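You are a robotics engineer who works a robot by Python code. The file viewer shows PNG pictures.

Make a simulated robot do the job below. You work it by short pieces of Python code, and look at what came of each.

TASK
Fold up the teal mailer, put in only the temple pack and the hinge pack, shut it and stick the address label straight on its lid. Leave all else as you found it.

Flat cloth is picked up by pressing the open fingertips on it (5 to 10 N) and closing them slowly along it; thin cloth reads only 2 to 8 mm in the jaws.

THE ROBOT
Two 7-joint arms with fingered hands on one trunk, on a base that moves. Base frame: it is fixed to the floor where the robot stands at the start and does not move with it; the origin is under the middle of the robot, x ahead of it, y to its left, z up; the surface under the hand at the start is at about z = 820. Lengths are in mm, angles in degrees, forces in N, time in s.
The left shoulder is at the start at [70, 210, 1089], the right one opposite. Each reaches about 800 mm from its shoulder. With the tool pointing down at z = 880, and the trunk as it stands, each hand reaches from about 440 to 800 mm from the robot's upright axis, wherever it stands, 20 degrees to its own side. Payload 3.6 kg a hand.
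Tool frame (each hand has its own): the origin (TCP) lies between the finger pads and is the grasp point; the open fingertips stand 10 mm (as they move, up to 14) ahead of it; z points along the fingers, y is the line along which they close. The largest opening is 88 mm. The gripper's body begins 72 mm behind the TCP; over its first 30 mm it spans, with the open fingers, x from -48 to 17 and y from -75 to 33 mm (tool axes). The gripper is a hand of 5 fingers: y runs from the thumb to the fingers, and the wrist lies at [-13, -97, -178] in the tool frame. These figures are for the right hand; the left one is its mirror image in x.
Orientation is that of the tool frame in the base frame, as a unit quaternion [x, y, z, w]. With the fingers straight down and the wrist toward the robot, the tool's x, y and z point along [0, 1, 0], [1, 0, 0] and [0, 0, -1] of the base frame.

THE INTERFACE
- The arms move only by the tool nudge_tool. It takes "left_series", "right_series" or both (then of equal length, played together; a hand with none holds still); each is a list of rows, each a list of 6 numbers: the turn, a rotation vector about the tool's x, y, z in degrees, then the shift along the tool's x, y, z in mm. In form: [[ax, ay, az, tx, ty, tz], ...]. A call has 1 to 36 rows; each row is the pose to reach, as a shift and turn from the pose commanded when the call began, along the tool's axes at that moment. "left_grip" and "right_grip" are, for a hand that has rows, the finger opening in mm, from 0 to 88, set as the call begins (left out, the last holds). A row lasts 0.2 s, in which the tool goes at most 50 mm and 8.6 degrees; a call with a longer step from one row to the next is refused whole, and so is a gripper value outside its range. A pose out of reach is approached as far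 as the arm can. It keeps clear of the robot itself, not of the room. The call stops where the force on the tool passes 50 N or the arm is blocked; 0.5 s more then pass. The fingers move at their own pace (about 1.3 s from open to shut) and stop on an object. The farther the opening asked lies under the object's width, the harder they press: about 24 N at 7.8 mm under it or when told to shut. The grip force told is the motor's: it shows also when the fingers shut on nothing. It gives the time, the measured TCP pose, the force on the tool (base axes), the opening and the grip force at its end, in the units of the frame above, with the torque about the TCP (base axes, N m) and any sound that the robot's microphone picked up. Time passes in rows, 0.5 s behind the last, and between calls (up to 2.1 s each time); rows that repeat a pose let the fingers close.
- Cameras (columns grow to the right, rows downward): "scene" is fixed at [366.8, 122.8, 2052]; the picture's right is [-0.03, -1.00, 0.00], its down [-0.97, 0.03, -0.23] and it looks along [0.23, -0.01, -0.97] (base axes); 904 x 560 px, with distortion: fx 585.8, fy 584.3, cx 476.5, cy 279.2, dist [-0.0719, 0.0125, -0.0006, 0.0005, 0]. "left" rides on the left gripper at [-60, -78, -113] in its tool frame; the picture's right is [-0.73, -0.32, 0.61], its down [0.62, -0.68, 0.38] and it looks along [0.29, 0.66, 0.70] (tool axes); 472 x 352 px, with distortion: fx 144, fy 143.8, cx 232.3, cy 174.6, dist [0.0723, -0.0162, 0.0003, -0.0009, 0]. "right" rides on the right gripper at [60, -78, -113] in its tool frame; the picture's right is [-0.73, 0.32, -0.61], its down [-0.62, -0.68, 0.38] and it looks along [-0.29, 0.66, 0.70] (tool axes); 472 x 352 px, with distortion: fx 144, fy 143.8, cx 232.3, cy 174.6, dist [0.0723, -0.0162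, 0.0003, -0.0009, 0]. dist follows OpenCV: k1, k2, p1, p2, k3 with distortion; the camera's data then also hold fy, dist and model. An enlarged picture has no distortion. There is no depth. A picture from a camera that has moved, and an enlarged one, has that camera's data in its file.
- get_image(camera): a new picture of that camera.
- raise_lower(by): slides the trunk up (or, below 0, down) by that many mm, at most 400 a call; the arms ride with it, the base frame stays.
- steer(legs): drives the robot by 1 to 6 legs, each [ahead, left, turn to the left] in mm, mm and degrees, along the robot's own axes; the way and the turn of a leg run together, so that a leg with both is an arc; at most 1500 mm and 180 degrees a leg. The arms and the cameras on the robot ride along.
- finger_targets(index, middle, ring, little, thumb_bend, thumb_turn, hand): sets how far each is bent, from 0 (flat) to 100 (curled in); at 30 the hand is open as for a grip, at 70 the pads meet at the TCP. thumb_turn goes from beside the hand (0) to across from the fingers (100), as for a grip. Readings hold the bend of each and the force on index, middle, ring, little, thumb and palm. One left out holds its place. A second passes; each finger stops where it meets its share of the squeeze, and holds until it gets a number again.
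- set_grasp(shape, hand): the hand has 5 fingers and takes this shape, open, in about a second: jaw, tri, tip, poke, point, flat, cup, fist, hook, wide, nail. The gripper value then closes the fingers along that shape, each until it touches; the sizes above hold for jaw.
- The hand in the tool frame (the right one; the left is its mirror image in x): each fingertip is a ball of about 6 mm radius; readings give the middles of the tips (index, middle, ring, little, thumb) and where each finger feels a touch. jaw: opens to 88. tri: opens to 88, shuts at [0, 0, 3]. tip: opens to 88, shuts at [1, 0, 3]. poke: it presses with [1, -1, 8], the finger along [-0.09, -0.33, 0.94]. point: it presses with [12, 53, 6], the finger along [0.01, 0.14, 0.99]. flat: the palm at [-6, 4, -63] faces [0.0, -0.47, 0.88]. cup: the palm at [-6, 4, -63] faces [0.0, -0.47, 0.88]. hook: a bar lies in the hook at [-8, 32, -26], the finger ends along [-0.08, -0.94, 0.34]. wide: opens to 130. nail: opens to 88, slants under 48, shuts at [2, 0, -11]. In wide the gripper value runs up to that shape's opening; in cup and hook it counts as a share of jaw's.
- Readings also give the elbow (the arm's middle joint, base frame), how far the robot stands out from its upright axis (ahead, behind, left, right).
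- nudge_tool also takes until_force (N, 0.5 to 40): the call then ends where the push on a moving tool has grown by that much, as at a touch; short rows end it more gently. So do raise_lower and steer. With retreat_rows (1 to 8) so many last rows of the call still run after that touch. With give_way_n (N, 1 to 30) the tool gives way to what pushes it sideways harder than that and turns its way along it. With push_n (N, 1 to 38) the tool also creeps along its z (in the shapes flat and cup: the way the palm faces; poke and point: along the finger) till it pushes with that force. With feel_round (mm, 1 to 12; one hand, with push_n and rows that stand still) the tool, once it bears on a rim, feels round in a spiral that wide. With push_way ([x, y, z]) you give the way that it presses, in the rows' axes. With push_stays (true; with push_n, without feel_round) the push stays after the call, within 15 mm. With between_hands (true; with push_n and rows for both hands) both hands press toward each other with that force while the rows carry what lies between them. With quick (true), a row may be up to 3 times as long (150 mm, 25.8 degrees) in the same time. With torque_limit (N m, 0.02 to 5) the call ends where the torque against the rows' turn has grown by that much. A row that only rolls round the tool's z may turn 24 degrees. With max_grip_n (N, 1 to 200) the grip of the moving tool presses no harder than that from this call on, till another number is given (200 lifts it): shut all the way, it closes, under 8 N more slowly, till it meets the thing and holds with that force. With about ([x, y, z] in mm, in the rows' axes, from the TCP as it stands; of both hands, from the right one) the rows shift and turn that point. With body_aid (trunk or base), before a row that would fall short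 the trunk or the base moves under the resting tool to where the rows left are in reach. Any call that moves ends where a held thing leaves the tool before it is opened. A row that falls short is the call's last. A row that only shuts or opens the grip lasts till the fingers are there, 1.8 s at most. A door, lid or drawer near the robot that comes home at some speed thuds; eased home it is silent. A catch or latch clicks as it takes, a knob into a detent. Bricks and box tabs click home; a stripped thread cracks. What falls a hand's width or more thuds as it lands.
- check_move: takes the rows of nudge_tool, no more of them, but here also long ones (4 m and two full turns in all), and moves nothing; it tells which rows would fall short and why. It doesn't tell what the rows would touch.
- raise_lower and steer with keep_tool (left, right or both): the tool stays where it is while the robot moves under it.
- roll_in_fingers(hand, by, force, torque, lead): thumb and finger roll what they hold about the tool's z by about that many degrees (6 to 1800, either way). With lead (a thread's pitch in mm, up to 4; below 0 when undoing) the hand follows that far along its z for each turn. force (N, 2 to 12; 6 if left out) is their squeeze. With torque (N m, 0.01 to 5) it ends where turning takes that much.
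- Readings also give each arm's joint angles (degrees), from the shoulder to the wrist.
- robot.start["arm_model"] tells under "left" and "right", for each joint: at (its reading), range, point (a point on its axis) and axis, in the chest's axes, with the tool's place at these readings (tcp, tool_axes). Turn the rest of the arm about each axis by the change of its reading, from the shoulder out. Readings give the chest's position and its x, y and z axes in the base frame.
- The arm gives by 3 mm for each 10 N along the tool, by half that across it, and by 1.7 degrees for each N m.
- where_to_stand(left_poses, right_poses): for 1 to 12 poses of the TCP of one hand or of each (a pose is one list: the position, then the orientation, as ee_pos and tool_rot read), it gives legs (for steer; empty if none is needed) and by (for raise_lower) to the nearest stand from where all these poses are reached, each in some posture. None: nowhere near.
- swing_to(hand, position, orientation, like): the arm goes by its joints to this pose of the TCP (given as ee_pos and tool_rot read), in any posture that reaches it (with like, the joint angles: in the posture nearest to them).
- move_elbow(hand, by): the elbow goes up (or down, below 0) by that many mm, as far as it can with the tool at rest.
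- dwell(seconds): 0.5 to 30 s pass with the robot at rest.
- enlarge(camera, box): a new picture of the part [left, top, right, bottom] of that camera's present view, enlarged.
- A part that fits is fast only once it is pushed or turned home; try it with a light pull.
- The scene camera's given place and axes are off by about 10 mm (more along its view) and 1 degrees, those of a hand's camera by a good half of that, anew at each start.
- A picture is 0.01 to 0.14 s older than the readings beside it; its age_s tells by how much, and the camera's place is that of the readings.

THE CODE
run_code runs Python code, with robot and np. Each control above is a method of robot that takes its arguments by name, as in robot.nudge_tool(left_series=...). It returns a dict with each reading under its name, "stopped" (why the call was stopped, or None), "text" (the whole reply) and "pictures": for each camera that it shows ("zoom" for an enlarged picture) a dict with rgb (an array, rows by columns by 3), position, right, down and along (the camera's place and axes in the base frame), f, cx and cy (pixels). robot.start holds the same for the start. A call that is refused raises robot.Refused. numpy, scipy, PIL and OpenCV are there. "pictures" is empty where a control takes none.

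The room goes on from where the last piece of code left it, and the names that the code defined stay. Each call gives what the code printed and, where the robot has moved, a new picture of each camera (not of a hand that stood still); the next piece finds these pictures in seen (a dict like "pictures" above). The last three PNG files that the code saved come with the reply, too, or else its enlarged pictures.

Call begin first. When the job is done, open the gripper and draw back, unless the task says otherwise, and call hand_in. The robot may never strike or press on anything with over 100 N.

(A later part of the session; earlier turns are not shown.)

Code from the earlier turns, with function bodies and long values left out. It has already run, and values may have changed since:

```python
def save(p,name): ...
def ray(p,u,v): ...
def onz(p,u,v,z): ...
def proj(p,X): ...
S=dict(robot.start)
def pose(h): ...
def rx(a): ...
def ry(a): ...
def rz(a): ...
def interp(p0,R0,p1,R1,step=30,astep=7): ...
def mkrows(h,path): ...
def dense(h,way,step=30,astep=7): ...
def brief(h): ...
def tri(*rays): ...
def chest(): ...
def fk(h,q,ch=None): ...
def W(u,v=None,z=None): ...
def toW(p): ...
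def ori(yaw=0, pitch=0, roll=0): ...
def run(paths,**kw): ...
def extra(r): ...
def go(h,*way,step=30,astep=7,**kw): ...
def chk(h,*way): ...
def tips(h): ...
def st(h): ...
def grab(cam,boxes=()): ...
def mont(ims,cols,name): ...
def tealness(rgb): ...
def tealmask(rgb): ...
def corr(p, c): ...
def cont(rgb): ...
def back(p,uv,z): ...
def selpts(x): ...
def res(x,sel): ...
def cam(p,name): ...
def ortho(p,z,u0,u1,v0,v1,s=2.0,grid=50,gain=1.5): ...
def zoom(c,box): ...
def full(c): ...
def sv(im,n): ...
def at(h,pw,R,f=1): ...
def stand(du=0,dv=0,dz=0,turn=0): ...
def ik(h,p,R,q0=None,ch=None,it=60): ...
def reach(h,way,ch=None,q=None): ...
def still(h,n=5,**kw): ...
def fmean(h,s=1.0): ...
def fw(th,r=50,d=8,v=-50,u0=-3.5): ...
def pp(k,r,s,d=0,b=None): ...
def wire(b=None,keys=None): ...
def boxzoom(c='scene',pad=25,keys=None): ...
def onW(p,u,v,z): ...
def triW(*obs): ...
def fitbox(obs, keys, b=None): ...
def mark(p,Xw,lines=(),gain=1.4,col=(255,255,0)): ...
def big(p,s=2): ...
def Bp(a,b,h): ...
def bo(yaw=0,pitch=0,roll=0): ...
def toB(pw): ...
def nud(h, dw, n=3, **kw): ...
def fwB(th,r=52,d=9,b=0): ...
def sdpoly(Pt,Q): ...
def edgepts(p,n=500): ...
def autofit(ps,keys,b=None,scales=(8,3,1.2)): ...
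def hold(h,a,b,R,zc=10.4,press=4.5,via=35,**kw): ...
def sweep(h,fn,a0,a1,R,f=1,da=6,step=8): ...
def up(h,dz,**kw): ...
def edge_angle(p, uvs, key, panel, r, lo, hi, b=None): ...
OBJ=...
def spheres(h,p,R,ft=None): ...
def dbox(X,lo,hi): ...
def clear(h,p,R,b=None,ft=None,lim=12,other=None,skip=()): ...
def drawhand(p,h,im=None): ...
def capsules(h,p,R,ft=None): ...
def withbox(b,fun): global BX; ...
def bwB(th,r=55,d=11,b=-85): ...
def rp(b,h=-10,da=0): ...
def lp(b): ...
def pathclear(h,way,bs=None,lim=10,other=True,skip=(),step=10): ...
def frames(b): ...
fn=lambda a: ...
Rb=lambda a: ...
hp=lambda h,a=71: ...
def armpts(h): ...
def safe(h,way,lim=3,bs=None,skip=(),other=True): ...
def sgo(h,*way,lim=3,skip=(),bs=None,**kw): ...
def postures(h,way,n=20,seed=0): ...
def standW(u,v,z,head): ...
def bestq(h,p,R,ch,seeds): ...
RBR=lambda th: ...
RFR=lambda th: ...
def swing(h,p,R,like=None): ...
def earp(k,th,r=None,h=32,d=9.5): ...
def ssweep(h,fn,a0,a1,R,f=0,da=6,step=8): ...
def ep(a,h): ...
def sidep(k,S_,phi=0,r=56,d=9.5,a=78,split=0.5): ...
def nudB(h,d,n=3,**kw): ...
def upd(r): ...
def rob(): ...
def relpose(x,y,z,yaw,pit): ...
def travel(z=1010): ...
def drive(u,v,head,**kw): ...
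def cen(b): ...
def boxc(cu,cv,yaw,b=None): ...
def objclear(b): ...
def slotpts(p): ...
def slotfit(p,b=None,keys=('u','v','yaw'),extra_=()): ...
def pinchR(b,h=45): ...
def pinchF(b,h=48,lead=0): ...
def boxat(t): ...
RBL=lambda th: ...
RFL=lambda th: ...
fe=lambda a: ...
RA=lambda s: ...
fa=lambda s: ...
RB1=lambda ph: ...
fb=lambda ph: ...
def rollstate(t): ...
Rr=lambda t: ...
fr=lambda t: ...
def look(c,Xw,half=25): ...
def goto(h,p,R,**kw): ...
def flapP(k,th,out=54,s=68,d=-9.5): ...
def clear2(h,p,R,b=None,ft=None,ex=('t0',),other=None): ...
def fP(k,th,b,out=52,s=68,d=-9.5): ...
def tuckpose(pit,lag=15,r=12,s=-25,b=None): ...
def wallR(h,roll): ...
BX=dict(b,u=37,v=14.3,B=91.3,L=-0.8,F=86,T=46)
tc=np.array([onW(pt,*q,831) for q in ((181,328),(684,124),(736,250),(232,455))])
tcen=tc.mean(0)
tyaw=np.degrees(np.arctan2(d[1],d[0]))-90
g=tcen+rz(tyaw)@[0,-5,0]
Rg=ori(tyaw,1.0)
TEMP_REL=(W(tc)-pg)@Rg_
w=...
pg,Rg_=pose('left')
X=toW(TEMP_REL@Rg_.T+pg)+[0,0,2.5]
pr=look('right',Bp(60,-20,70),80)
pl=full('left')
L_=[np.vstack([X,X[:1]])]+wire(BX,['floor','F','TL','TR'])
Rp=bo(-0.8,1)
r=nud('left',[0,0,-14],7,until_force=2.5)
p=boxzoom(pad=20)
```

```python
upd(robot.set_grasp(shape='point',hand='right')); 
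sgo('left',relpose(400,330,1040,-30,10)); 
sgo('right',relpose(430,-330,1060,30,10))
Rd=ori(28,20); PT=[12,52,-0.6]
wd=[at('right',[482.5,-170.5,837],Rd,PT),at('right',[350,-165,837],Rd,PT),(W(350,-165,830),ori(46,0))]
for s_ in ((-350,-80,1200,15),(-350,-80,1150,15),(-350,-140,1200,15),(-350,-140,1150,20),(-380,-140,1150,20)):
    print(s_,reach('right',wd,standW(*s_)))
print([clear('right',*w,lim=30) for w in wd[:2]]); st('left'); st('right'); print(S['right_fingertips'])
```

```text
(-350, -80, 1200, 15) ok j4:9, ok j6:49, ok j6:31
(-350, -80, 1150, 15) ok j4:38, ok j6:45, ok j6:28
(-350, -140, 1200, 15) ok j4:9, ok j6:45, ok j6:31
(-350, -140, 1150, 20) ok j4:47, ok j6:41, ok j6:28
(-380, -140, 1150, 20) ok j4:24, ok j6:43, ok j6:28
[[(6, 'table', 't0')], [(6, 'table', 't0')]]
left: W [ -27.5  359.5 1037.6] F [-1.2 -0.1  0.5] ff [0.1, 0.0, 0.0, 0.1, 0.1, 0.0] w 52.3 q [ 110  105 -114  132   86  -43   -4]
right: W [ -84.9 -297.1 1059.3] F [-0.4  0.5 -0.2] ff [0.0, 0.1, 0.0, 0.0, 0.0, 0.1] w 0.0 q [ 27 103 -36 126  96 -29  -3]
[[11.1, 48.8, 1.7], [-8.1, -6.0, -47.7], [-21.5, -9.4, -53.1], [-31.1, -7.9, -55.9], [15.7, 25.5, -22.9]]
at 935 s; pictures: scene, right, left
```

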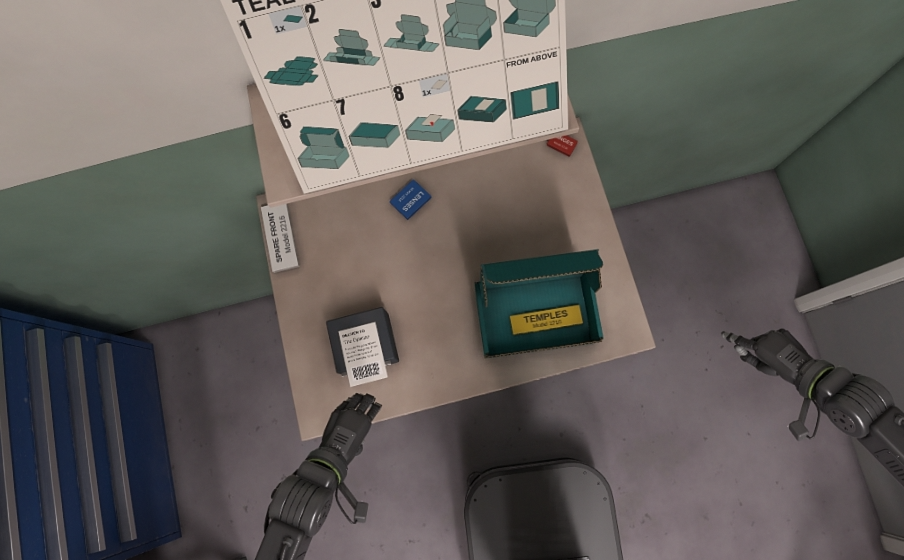

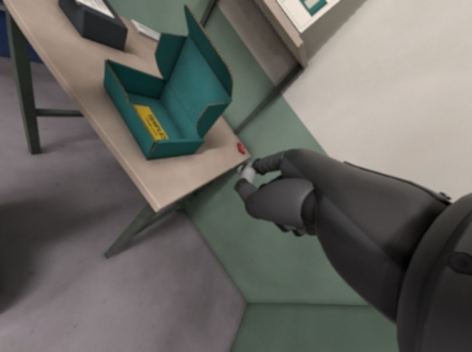

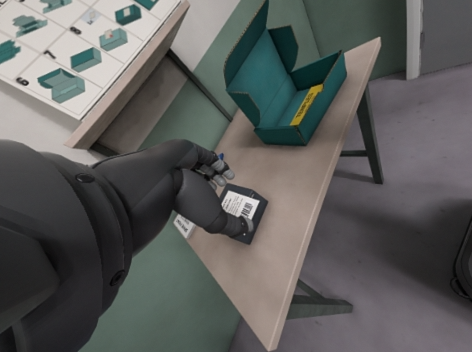

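```python
pr=cam(seen['right'],'right'); print(onW(pr,105,258,0),onW(pr,35,152,0)); pl=cam(seen['left'],'left'); print(onW(pl,378,183,0),onW(pl,352,309,0))
drive(-470,-140,-7.8); drive(-470,-140,20)
st('left'); st('right')
```

```text
[   5.8 -206.5    0. ] [ 31.3 510.2   0. ]
[  32.4 -186.7    0. ] [ 16.4 515.5   0. ]
(array([-469.7, -136.9,    0. ]), -7.8) [-468.1 -134.3 1229.2]
(array([-470.3, -134.6,    0. ]), 19.6) [-468.  -134.7 1229.2]
left: W [-203.5  309.  1038.1] F [ 0.1 -0.4  0.5] ff [0.0, 0.1, 0.0, 0.0, 0.1, 0.0] w 52.3 q [ 110  105 -114  131   86  -43   -3]
right: W [  48.3 -300.5 1059.5] F [-0.7  0.1  0.1] ff [0.1, 0.0, 0.0, 0.1, 0.0, 0.0] w 0.0 q [ 27 103 -36 126  96 -29  -2]
at 940 s; pictures: scene, right, left
```

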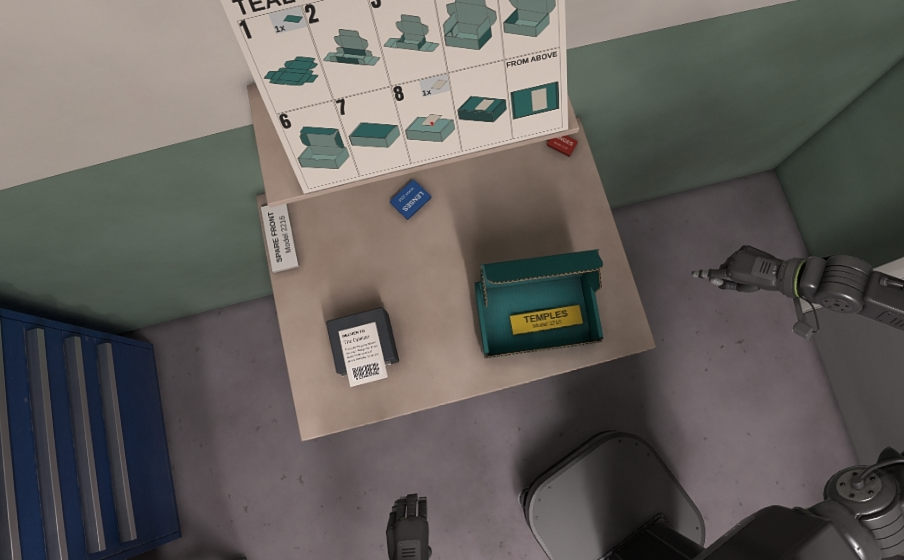

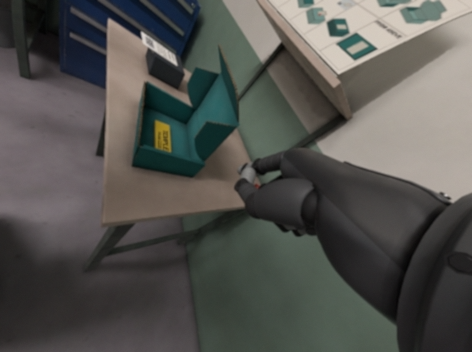

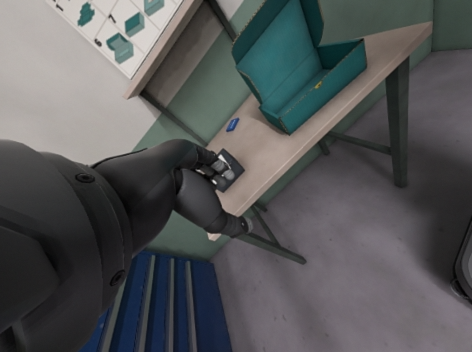

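```python
drive(-358,-140,19.6)
upd(robot.raise_lower(by=-80)); print(toW(S['chest position']))
w=[at('right',[330,-230,940],Rd,0),at('right',[470,-175,880],Rd,0),at('right',[482.5,-170.5,858],Rd,0)]
print(pathclear('right',w,lim=30),reach('right',w))
sgo('right',*w,step=25); st('right'); print(tips('right')[0], toW(S['right_elbow']) if 'right_elbow' in S else [k for k in S if 'elbow' in k])
ph=look('right',[482,-170,831],45); ph2=look('scene',[482,-170,831],22)
Hc=np.array([[*q,831] for q in OBJ['hinge']])
mont([mark(ph2,tips('right')[:1],[np.vstack([Hc,Hc[:1]])]),mark(big(ph,1.6),np.vstack([tips('right')[:1],Hc.mean(0)]),[np.vstack([Hc,Hc[:1]])])],2,'a.png')
```

```text
(array([-356.7, -141.5,    0. ]), 19.5) [-357.6 -141.9 1228.1]
[-360.4 -142.6 1151.3]
{} ok j6:37, ok j6:47, ok j4:44
right: W [ 447.1 -202.8  842. ] F [ 0.4 -0.2  0.3] ff [0.0, 0.1, 0.0, 0.0, 0.0, 0.0] w 0.0 q [ 54  32 -42  48  59 -31 -10]
[ 482.9 -171.   857. ] [  41.3 -378.3 1010.4]
at 947 s; pictures: scene, right, left, a.png
```

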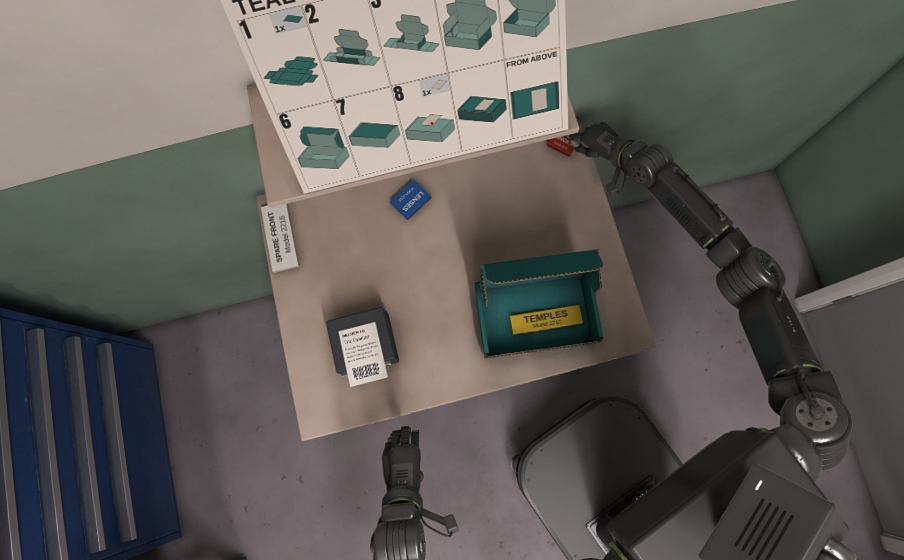

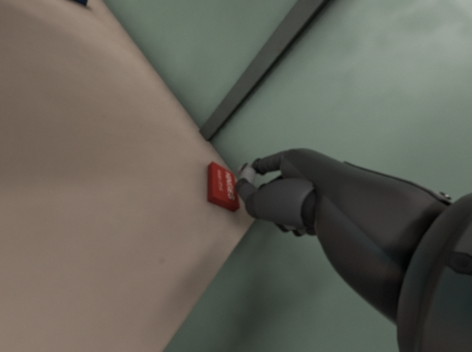

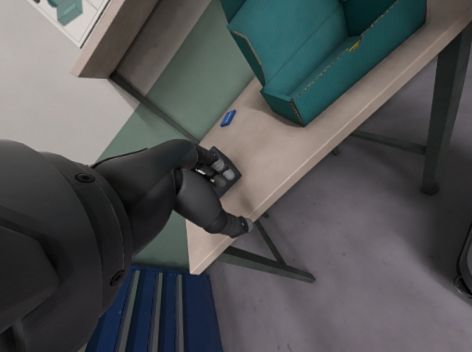

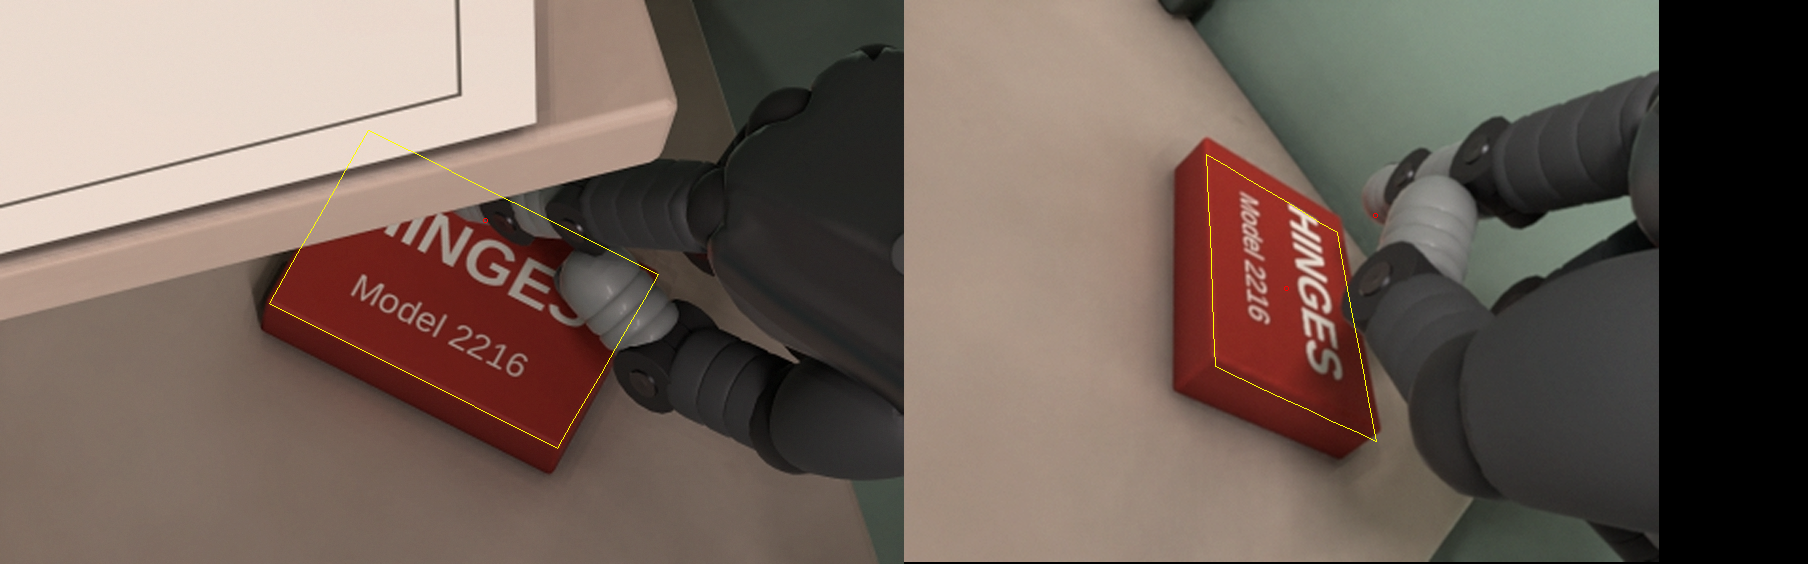

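```python
go('right',at('right',[481,-170.5,847],Rd,0),step=6)
r=nud('right',[0,0,-14],7,until_force=2.5); print(r['stopped']); st('right'); print(tips('right')[0])
R0=pose('right')[1]; pw=list(map(float,R0.T@[0,0,-1.]))
r=nud('right',[-40,4,0],10,push_n=3.5,push_way=pw); st('right'); print(tips('right')[0],extra(r))
ph2=look('scene',[452,-170,831],30); sv(mark(ph2,tips('right')[:1],[np.vstack([Hc,Hc[:1]])]),'a.png')
```

```text
None
right: W [ 445.8 -202.3  818.1] F [-0.4 -1.3 -0.5] ff [0.0, 0.1, 0.0, 0.1, 0.0, 0.0] w 80.8 q [ 53  30 -41  44  62 -28 -14]
[ 484.5 -169.1  837.3]
right: W [ 406.9 -198.1  816.7] F [2.7 0.5 4.1] ff [4.8, 0.0, 0.0, 0.0, 0.0, 0.0] w 80.8 q [ 43  36 -39  63  46 -30   5]
[ 445.5 -165.3  836.7] right joints allow a turn about the tool's z of: [110.0, -10.0]
at 952 s; pictures: scene, right, a.png
```

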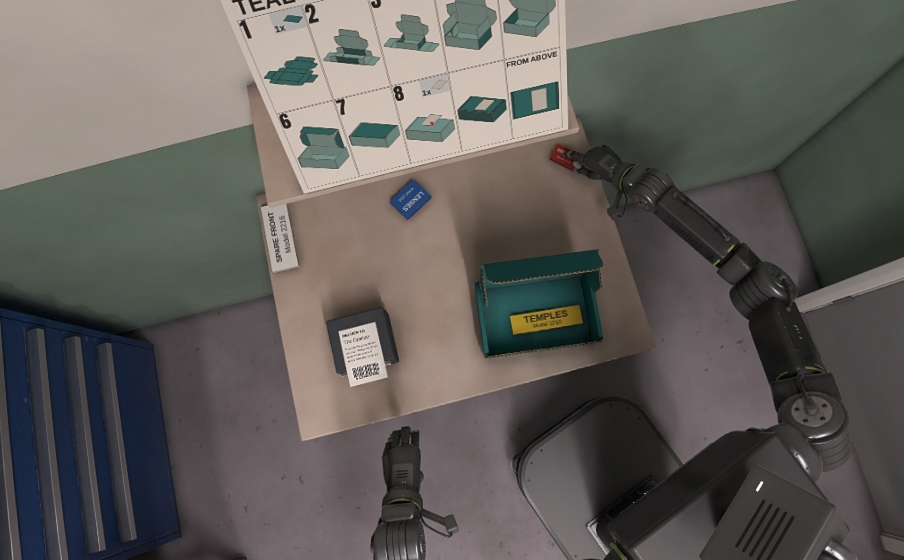

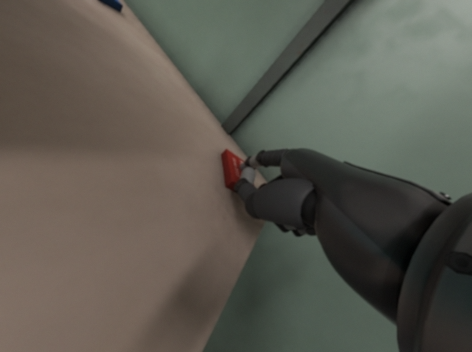

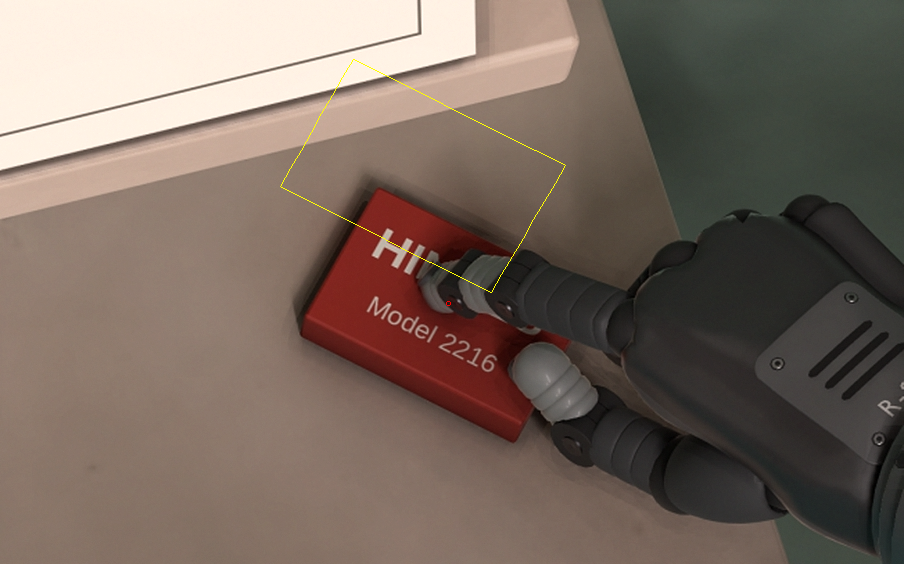

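```python
print(clear('right',*at('right',[355,-160,837],Rd,0),lim=40))
r=nud('right',[-90,5,0],22,push_n=3.5,push_way=pw); st('right'); print(tips('right')[0],extra(r))
up('right',20)
sgo('right',(W(300,-250,930),ori(40,5)),step=20)
upd(robot.set_grasp(shape='tri',hand='right')); upd(robot.dwell(seconds=1.0))
ph2=look('scene',[355,-160,831],22); ph=look('right',[355,-160,831],40)
mont([mark(ph2,[]),mark(big(ph,1.6),[])],2,'a.png')
```

```text
[(10, 'table', 't0')]
right: W [ 314.7 -193.4  817.2] F [ 1.3 -0.8  3.2] ff [3.0, 0.0, 0.1, 0.0, 0.0, 0.0] w 0.1 q [ 25  42 -31  92  28 -40  25]
[ 352.4 -159.5  836. ] right joints allow a turn about the tool's z of: [90.0, -120.0]
at 962 s; pictures: scene, right, a.png
```

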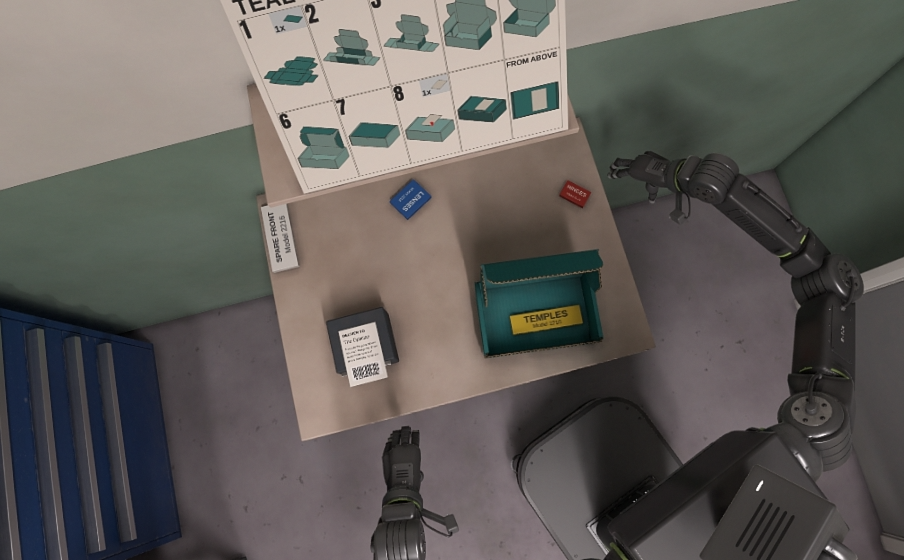

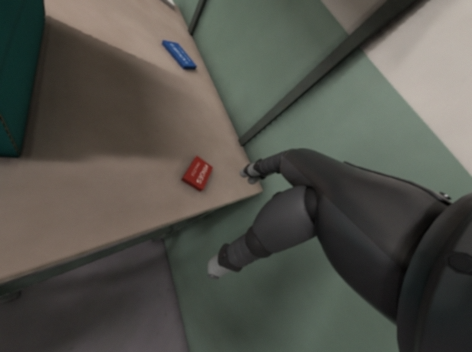

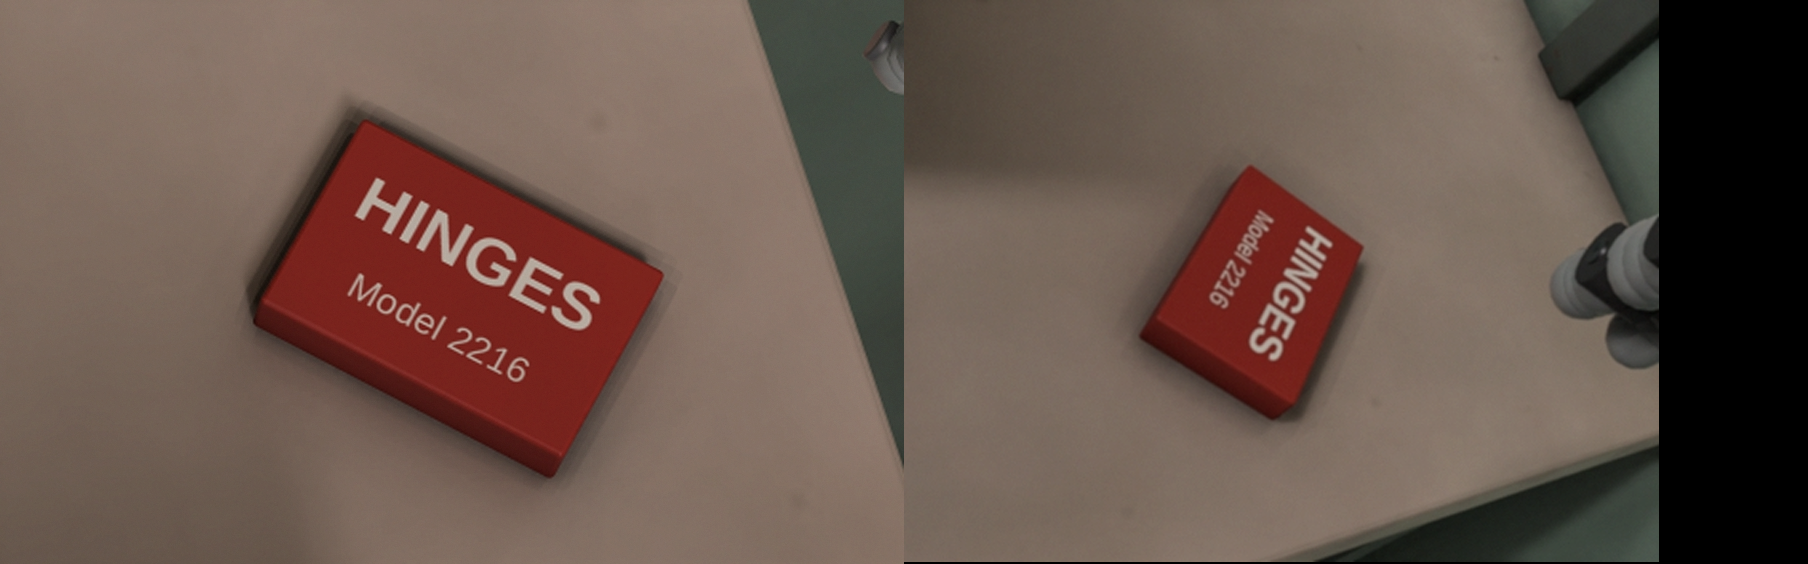

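```python
A=np.array([onW(ph2,*q,832) for q in ((364,120),(664,272),(560,456),(261,300))]); pb=big(ph,1.6)
Bq=np.array([onW(pb,*q,832) for q in ((459,246),(393,404),(251,317),(346,165))]); print(A.round(1),Bq.round(1))
hc=(A+Bq)/2; hcen=hc.mean(0); d=(hc[0]-hc[1]+hc[3]-hc[2])/2; hyaw=np.degrees(np.arctan2(d[1],d[0])); print(hcen,hyaw,np.linalg.norm(d))
Rg=ori(hyaw,1.0)
w=[(W(hcen[0],hcen[1],880),Rg),(W(hcen[0],hcen[1],842),Rg)]
print(pathclear('right',w,lim=20),reach('right',w))
sgo('right',*w,right_grip=80,step=15); goto('right',*w[-1]); st('right')
ph=look('right',hcen,70); sv(mark(big(ph,1.6),np.vstack([tips('right'),tips('right')-[0,0,9]]),[np.vstack([hc,hc[:1]])]),'a.png'); print(tips('right').round(1))
```

```text
[[ 389.4 -154.1  832. ]
 [ 347.9 -197.2  832. ]
 [ 319.6 -169.   832. ]
 [ 361.4 -126.3  832. ]] [[ 387.4 -150.7  832. ]
 [ 346.3 -194.   832. ]
 [ 316.3 -165.8  832. ]
 [ 358.9 -123.1  832. ]]
[ 353.4 -160.   832. ] 45.804811873299926 59.88760402205025
{'table': (12, 'tht', '16/16')} ok j6:24, ok j6:30
right: W [ 353.5 -160.4  841.1] F [-0.1 -0.5  0.1] ff [0.0, 0.1, 0.0, 0.0, 0.0, 0.0] w 81.1 q [ 52  34 -41  64  60 -59 -14]
[[ 380.2 -122.8  838.2]
 [ 391.1 -133.2  838.6]
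 [ 363.9 -179.9  888.3]
 [ 370.7 -188.   891.3]
 [ 321.1 -193.4  838.3]]
at 966 s; pictures: scene, right, a.png
```

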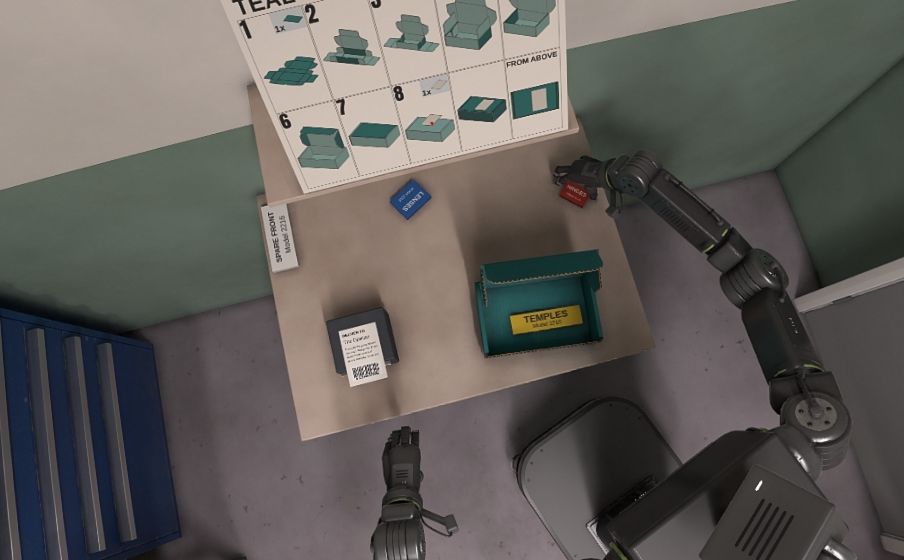

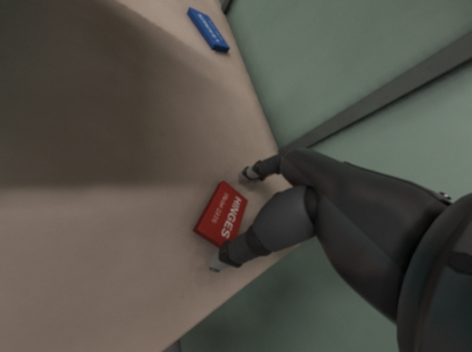

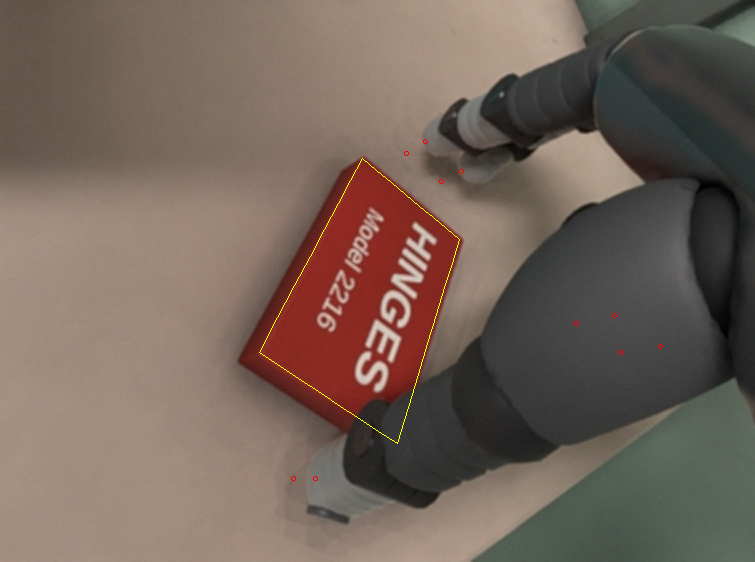

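```python
r=nud('right',[0,0,-16],8,until_force=2.5); print(r['stopped']); st('right')
nud('right',[0,0,0.7],1)
still('right',8,right_grip=50,max_grip_n=12); st('right'); print(tips('right').round(1))
pg,Rg_=pose('right'); H_REL=(W(hc)-pg)@Rg_
up('right',30); st('right')
pg,Rg_=pose('right'); X=toW(H_REL@Rg_.T+pg); ph=look('right',X.mean(0),70)
sv(mark(big(ph,1.6),[],[np.vstack([X,X[:1]])]),'a.png')
```

```text
stopped in row 8 (right hand): the force on the tool changed by as much as was asked; the commanded pose now lies on the row's line, as far along as the tool got
right: W [ 354.9 -161.4  828.4] F [0.1 0.5 2.2] ff [0.0, 1.1, 0.1, 0.0, 0.8, 0.0] w 81.7 q [ 52  33 -41  62  60 -57 -16]
right: W [ 353.9 -161.6  829.9] F [-1.6 -0.6  1.9] ff [3.8, 5.9, 0.0, 0.0, 12.0, 0.0] w 57.0 q [ 52  33 -41  62  60 -58 -15]
[[ 372.2 -132.4  826.7]
 [ 381.9 -142.3  827.5]
 [ 366.2 -178.9  885. ]
 [ 373.1 -187.1  888.1]
 [ 329.7 -186.1  826.6]]
right: W [ 353.8 -163.   858.7] F [-1.   0.1  0.2] ff [4.7, 6.3, 0.0, 0.0, 11.0, 0.0] w 56.0 q [ 53  34 -40  66  60 -61 -13]
at 973 s; pictures: scene, right, a.png
```

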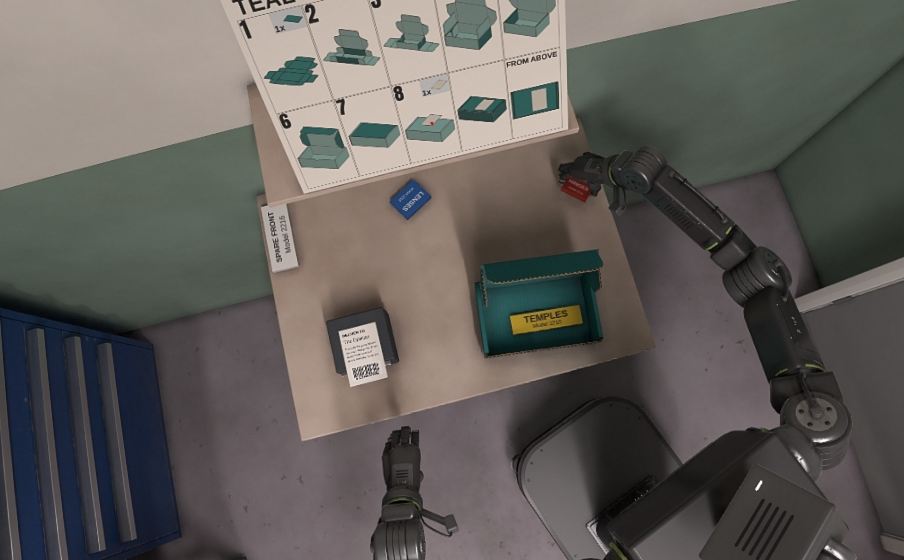

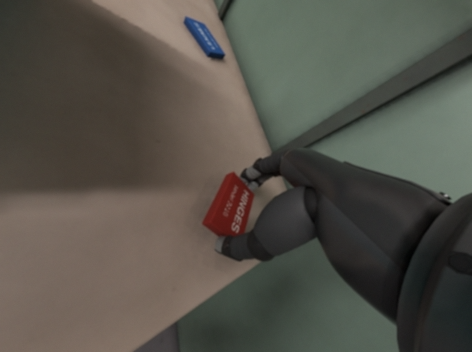

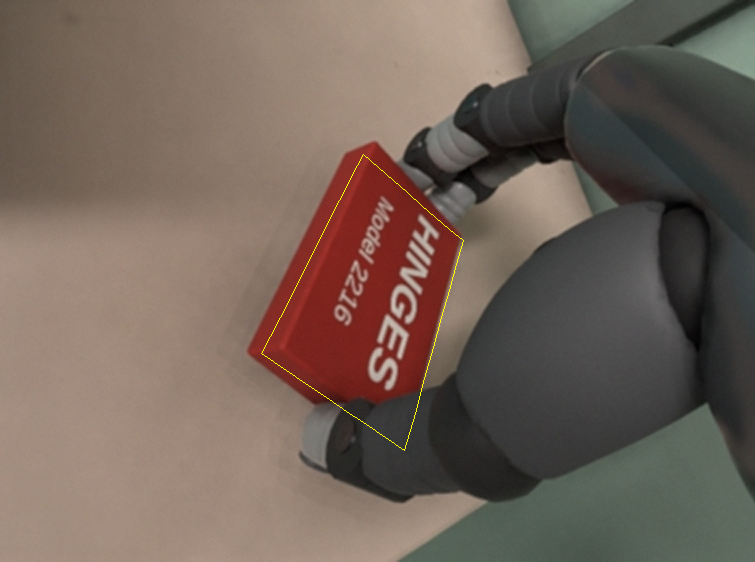

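```python
sgo('right',(W(345,-205,890),ori(46,1)),step=15)
upd(robot.raise_lower(by=65)); st('right')
drive(-500,-130,19.6); st('right')
w=[(W(100,-205,955),ori(42,1)),(W(25,-185,955),ori(40,1)),(W(Bp(15,-80,125)),ori(38,1)),(W(Bp(45,-20,110)),ori(38,1))]
print(pathclear('right',w,lim=30),reach('right',w))
sgo('right',*w,step=20); st('right')
for s_ in ((-470,150,1215,-3),(-490,190,1215,-3),(-470,190,1215,5)):
    print(s_,reach('right',[w[-1],(W(Bp(78,78,100)),bo(3,1)),(W(Bp(78,78,11)),bo(3,1))],standW(*s_)))
print(clear('right',W(Bp(76,78,100)),bo(3,1),lim=20),clear('right',W(Bp(76,78,11)),bo(3,1),lim=20))
```

```text
right: W [ 345.7 -205.4  956.2] F [ 0.6 -0.6 -0.5] ff [4.6, 6.4, 0.0, 0.0, 11.1, 0.0] w 56.0 q [ 52  42 -38  72  64 -66 -13]
(array([-502.3, -133.7,    0. ]), 19.6) [-501.7 -129.5 1216. ]
right: W [ 203.1 -193.8  956. ] F [ 0.1 -0.9 -0.5] ff [4.6, 7.0, 0.0, 0.0, 11.6, 0.0] w 55.8 q [ 52  42 -38  73  64 -66 -13]
{'LR': (18, 'f1', '24/38')} ok j6:23, ok j4:21, ok j6:17, ok j6:23
right: W [ 79.3 -13.1 934.7] F [0.4 0.2 0. ] ff [4.6, 6.9, 0.0, 0.1, 11.4, 0.0] w 55.6 q [ 56  32 -63  95  40 -69  38]
(-470, 150, 1215, -3) ok j6:27, ok j6:11, ok j6:19
(-490, 190, 1215, -3) ok j6:28, ok j6:13, ok j6:22
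(-470, 190, 1215, 5) ok j6:31, ok j6:9, ok j6:18
[(4, 'LL', 'palm'), (8, 'L', 'f1')] [(-2, 'floor', 'tht'), (0, 'table', 'tht'), (6, 'IL', 'palm'), (8, 'TL', 'palm'), (9, 'B', 'f1'), (15, 'SL', 'palm'), (17, 'FL', 'thb'), (18, 'BL', 'f0')]
at 983 s; pictures: scene, right, left
```

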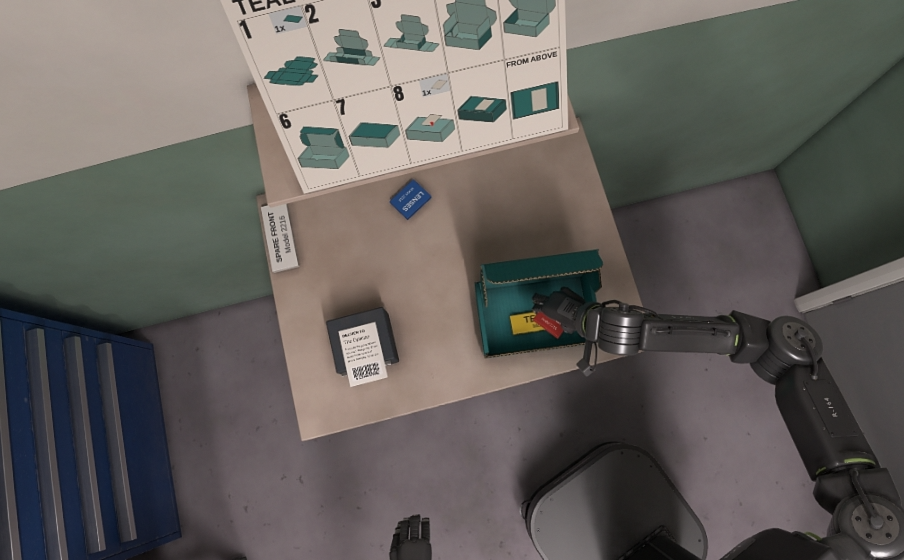

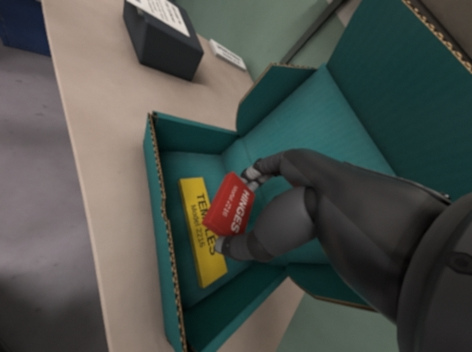

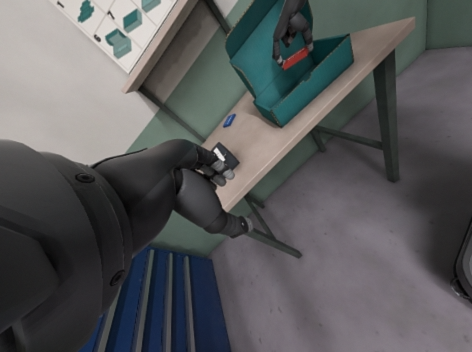

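```python
pg,Rg_=pose('right'); X=toW(H_REL@Rg_.T+pg); ph=big(look('right',X.mean(0),60),1.6); ps=look('scene',X.mean(0),25); pl=big(look('left',X.mean(0),25),1.6)
mont([mark(ph,[],[np.vstack([X,X[:1]])]),mark(ps,[],[np.vstack([X,X[:1]])]),mark(pl,[],[np.vstack([X,X[:1]])])],2,'a.png')
for yaw,rol,a_,b_ in ((75,-15,108,0),(82,-15,107,0),(82,-20,107,-10),(3,6,76,78)):
    ws=[(W(Bp(a_-20,b_,100)),bo(yaw,1,rol)),(W(Bp(a_,b_,13)),bo(yaw,1,rol))]
    print(yaw,rol,[clear2('right',*w,ex=('tht','t0','t1')) for w in ws],reach('right',ws),reach('right',ws,standW(-440,0,1215,15)))
```

```text
75 -15 [(37.4, 18, 'wrist'), (0.3, -7, 'wrist')] ok j6:29, ok j6:40 ok j6:29, ok j6:40
82 -15 [(42.2, 8, 'wrist'), (0.3, -19, 'wrist')] ok j6:31, ok j6:41 ok j6:31, ok j6:41
82 -20 [(42.2, 24, 'wrist'), (-0.2, -9, 'wrist')] ok j6:31, ok j6:42 ok j6:32, ok j6:42
3 6 [(14.9, 14, 'f0'), (0.3, 9, 'f1')] ok j6:5, ok j6:18 ok j6:4, ok j6:11
at 983 s; pictures: a.png
```

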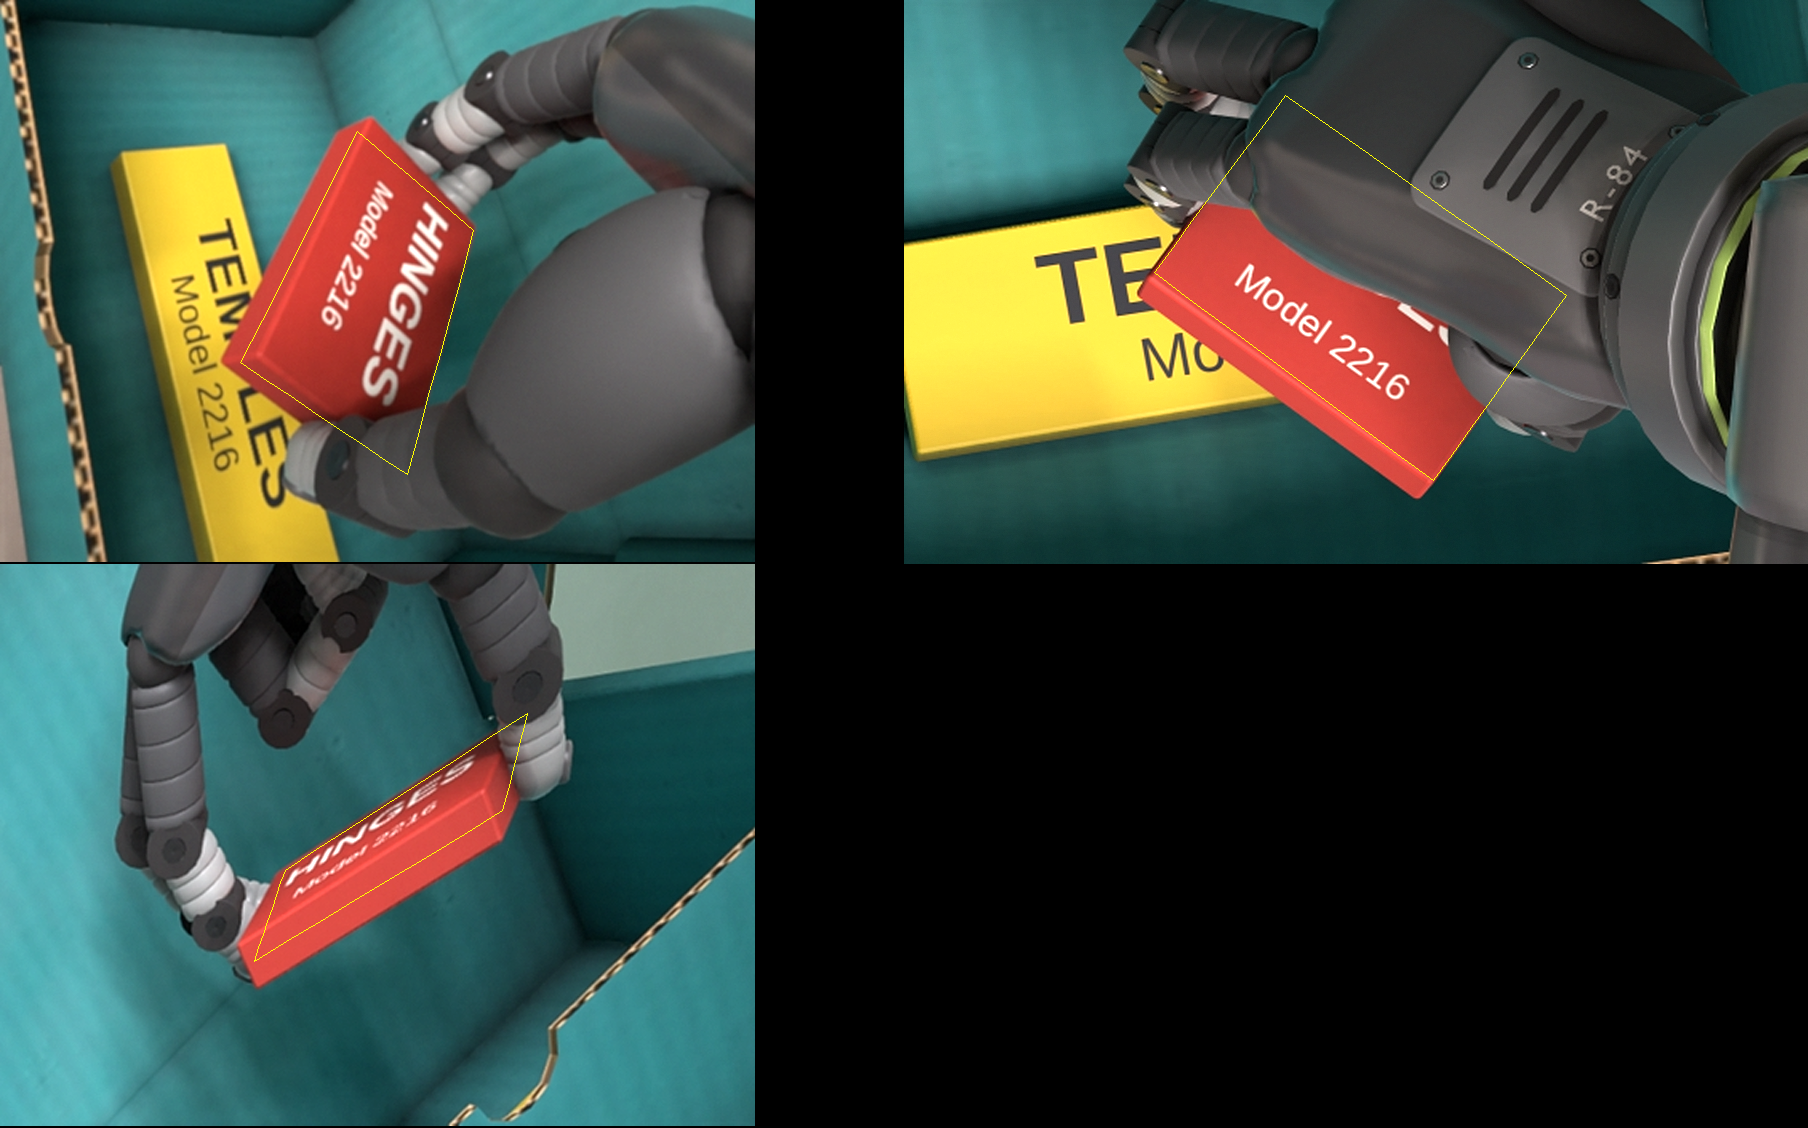

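```python
ft72=np.array(S['right_fingertips'],float); ft72[[0,1],1]+=6; ft72[4,1]-=6
for yaw in (65,72,80):
  for rol in (-10,-16):
    for a_,b_ in ((110,25),(110,38)):
        ws=[(W(Bp(a_-30,b_-8,90)),bo(yaw,1,rol)),(W(Bp(a_-10,b_,45)),bo(yaw,1,rol)),(W(Bp(a_,b_,13)),bo(yaw,1,rol))]
        print(yaw,rol,b_,[[c for c in clear('right',*w,ft=ft72,lim=12) if c[1] not in('floor','table')] for w in ws])
```

```text
65 -10 25 [[], [(10, 'L', 'palm')], [(0, 'L', 'palm'), (3, 'B', 'f3')]]
65 -10 38 [[], [(10, 'L', 'palm'), (11, 'LL', 'f1')], [(0, 'L', 'palm'), (3, 'B', 'f3')]]
65 -16 25 [[], [], [(8, 'B', 'f3'), (8, 'L', 'palm')]]
65 -16 38 [[], [(10, 'LL', 'f1')], [(8, 'B', 'f3'), (8, 'L', 'palm'), (11, 'IL', 'f1')]]
72 -10 25 [[], [(8, 'L', 'palm')], [(-2, 'L', 'palm'), (1, 'LR', 'wrist'), (2, 'B', 'f3')]]
72 -10 38 [[], [(8, 'L', 'palm'), (9, 'LL', 'f1'), (12, 'IL', 'f1')], [(-2, 'L', 'palm'), (2, 'B', 'f3'), (10, 'IL', 'f1')]]
72 -16 25 [[], [], [(6, 'L', 'palm'), (8, 'B', 'f3')]]
72 -16 38 [[], [(9, 'LL', 'f1'), (11, 'IL', 'f1')], [(6, 'L', 'palm'), (8, 'B', 'f3'), (9, 'IL', 'f1')]]
80 -10 25 [[(4, 'T', 'wrist')], [(5, 'LR', 'wrist'), (6, 'L', 'palm'), (6, 'T', 'wrist')], [(-10, 'LR', 'wrist'), (-3, 'L', 'palm'), (2, 'B', 'f3')]]
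80 -10 38 [[(4, 'T', 'wrist')], [(6, 'L', 'palm'), (6, 'T', 'wrist'), (10, 'IL', 'f1'), (10, 'LL', 'f1'), (11, 'TL', 'f1')], [(-3, 'L', 'palm'), (2, 'B', 'f3'), (3, 'LR', 'wrist'), (8, 'IL', 'f1')]]
80 -16 25 [[], [], [(2, 'LR', 'wrist'), (5, 'L', 'palm'), (9, 'B', 'f3')]]
80 -16 38 [[], [(9, 'IL', 'f1'), (11, 'LL', 'f1'), (11, 'TL', 'f1')], [(5, 'L', 'palm'), (7, 'IL', 'f1'), (9, 'B', 'f3')]]
at 983 s; pictures: none, as the robot has not moved
```

```python
Rp=bo(73,1,-17)
w=[(W(Bp(60,10,100)),bo(55,1,-12)),(W(Bp(78,22,88)),Rp),(W(Bp(100,30,48)),Rp),(W(Bp(110,30,27)),Rp)]
print(pathclear('right',w,lim=15),reach('right',w))
sgo('right',*w,step=10,astep=4); goto('right',*w[-1]); st('right')
ph=big(look('right',Bp(100,25,15),80),1.6); ps=look('scene',Bp(90,25,15),45)
mont([mark(ph,[],gain=1.8),mark(ps,[],gain=1.8)],2,'a.png')
```

```text
{'L': (7, 'palm', '17/17'), 'B': (8, 'f3', '17/17'), 'floor': (14, 't0', '17/17')} ok j6:19, ok j6:31, ok j6:37, ok j6:39
right: W [149.6  29.  847. ] F [-1.1  0.7  0. ] ff [4.5, 6.9, 0.0, 0.1, 11.5, 0.0] w 55.6 q [ 60  18 -73  61  48 -43  -4]
at 989 s; pictures: scene, right, a.png
```

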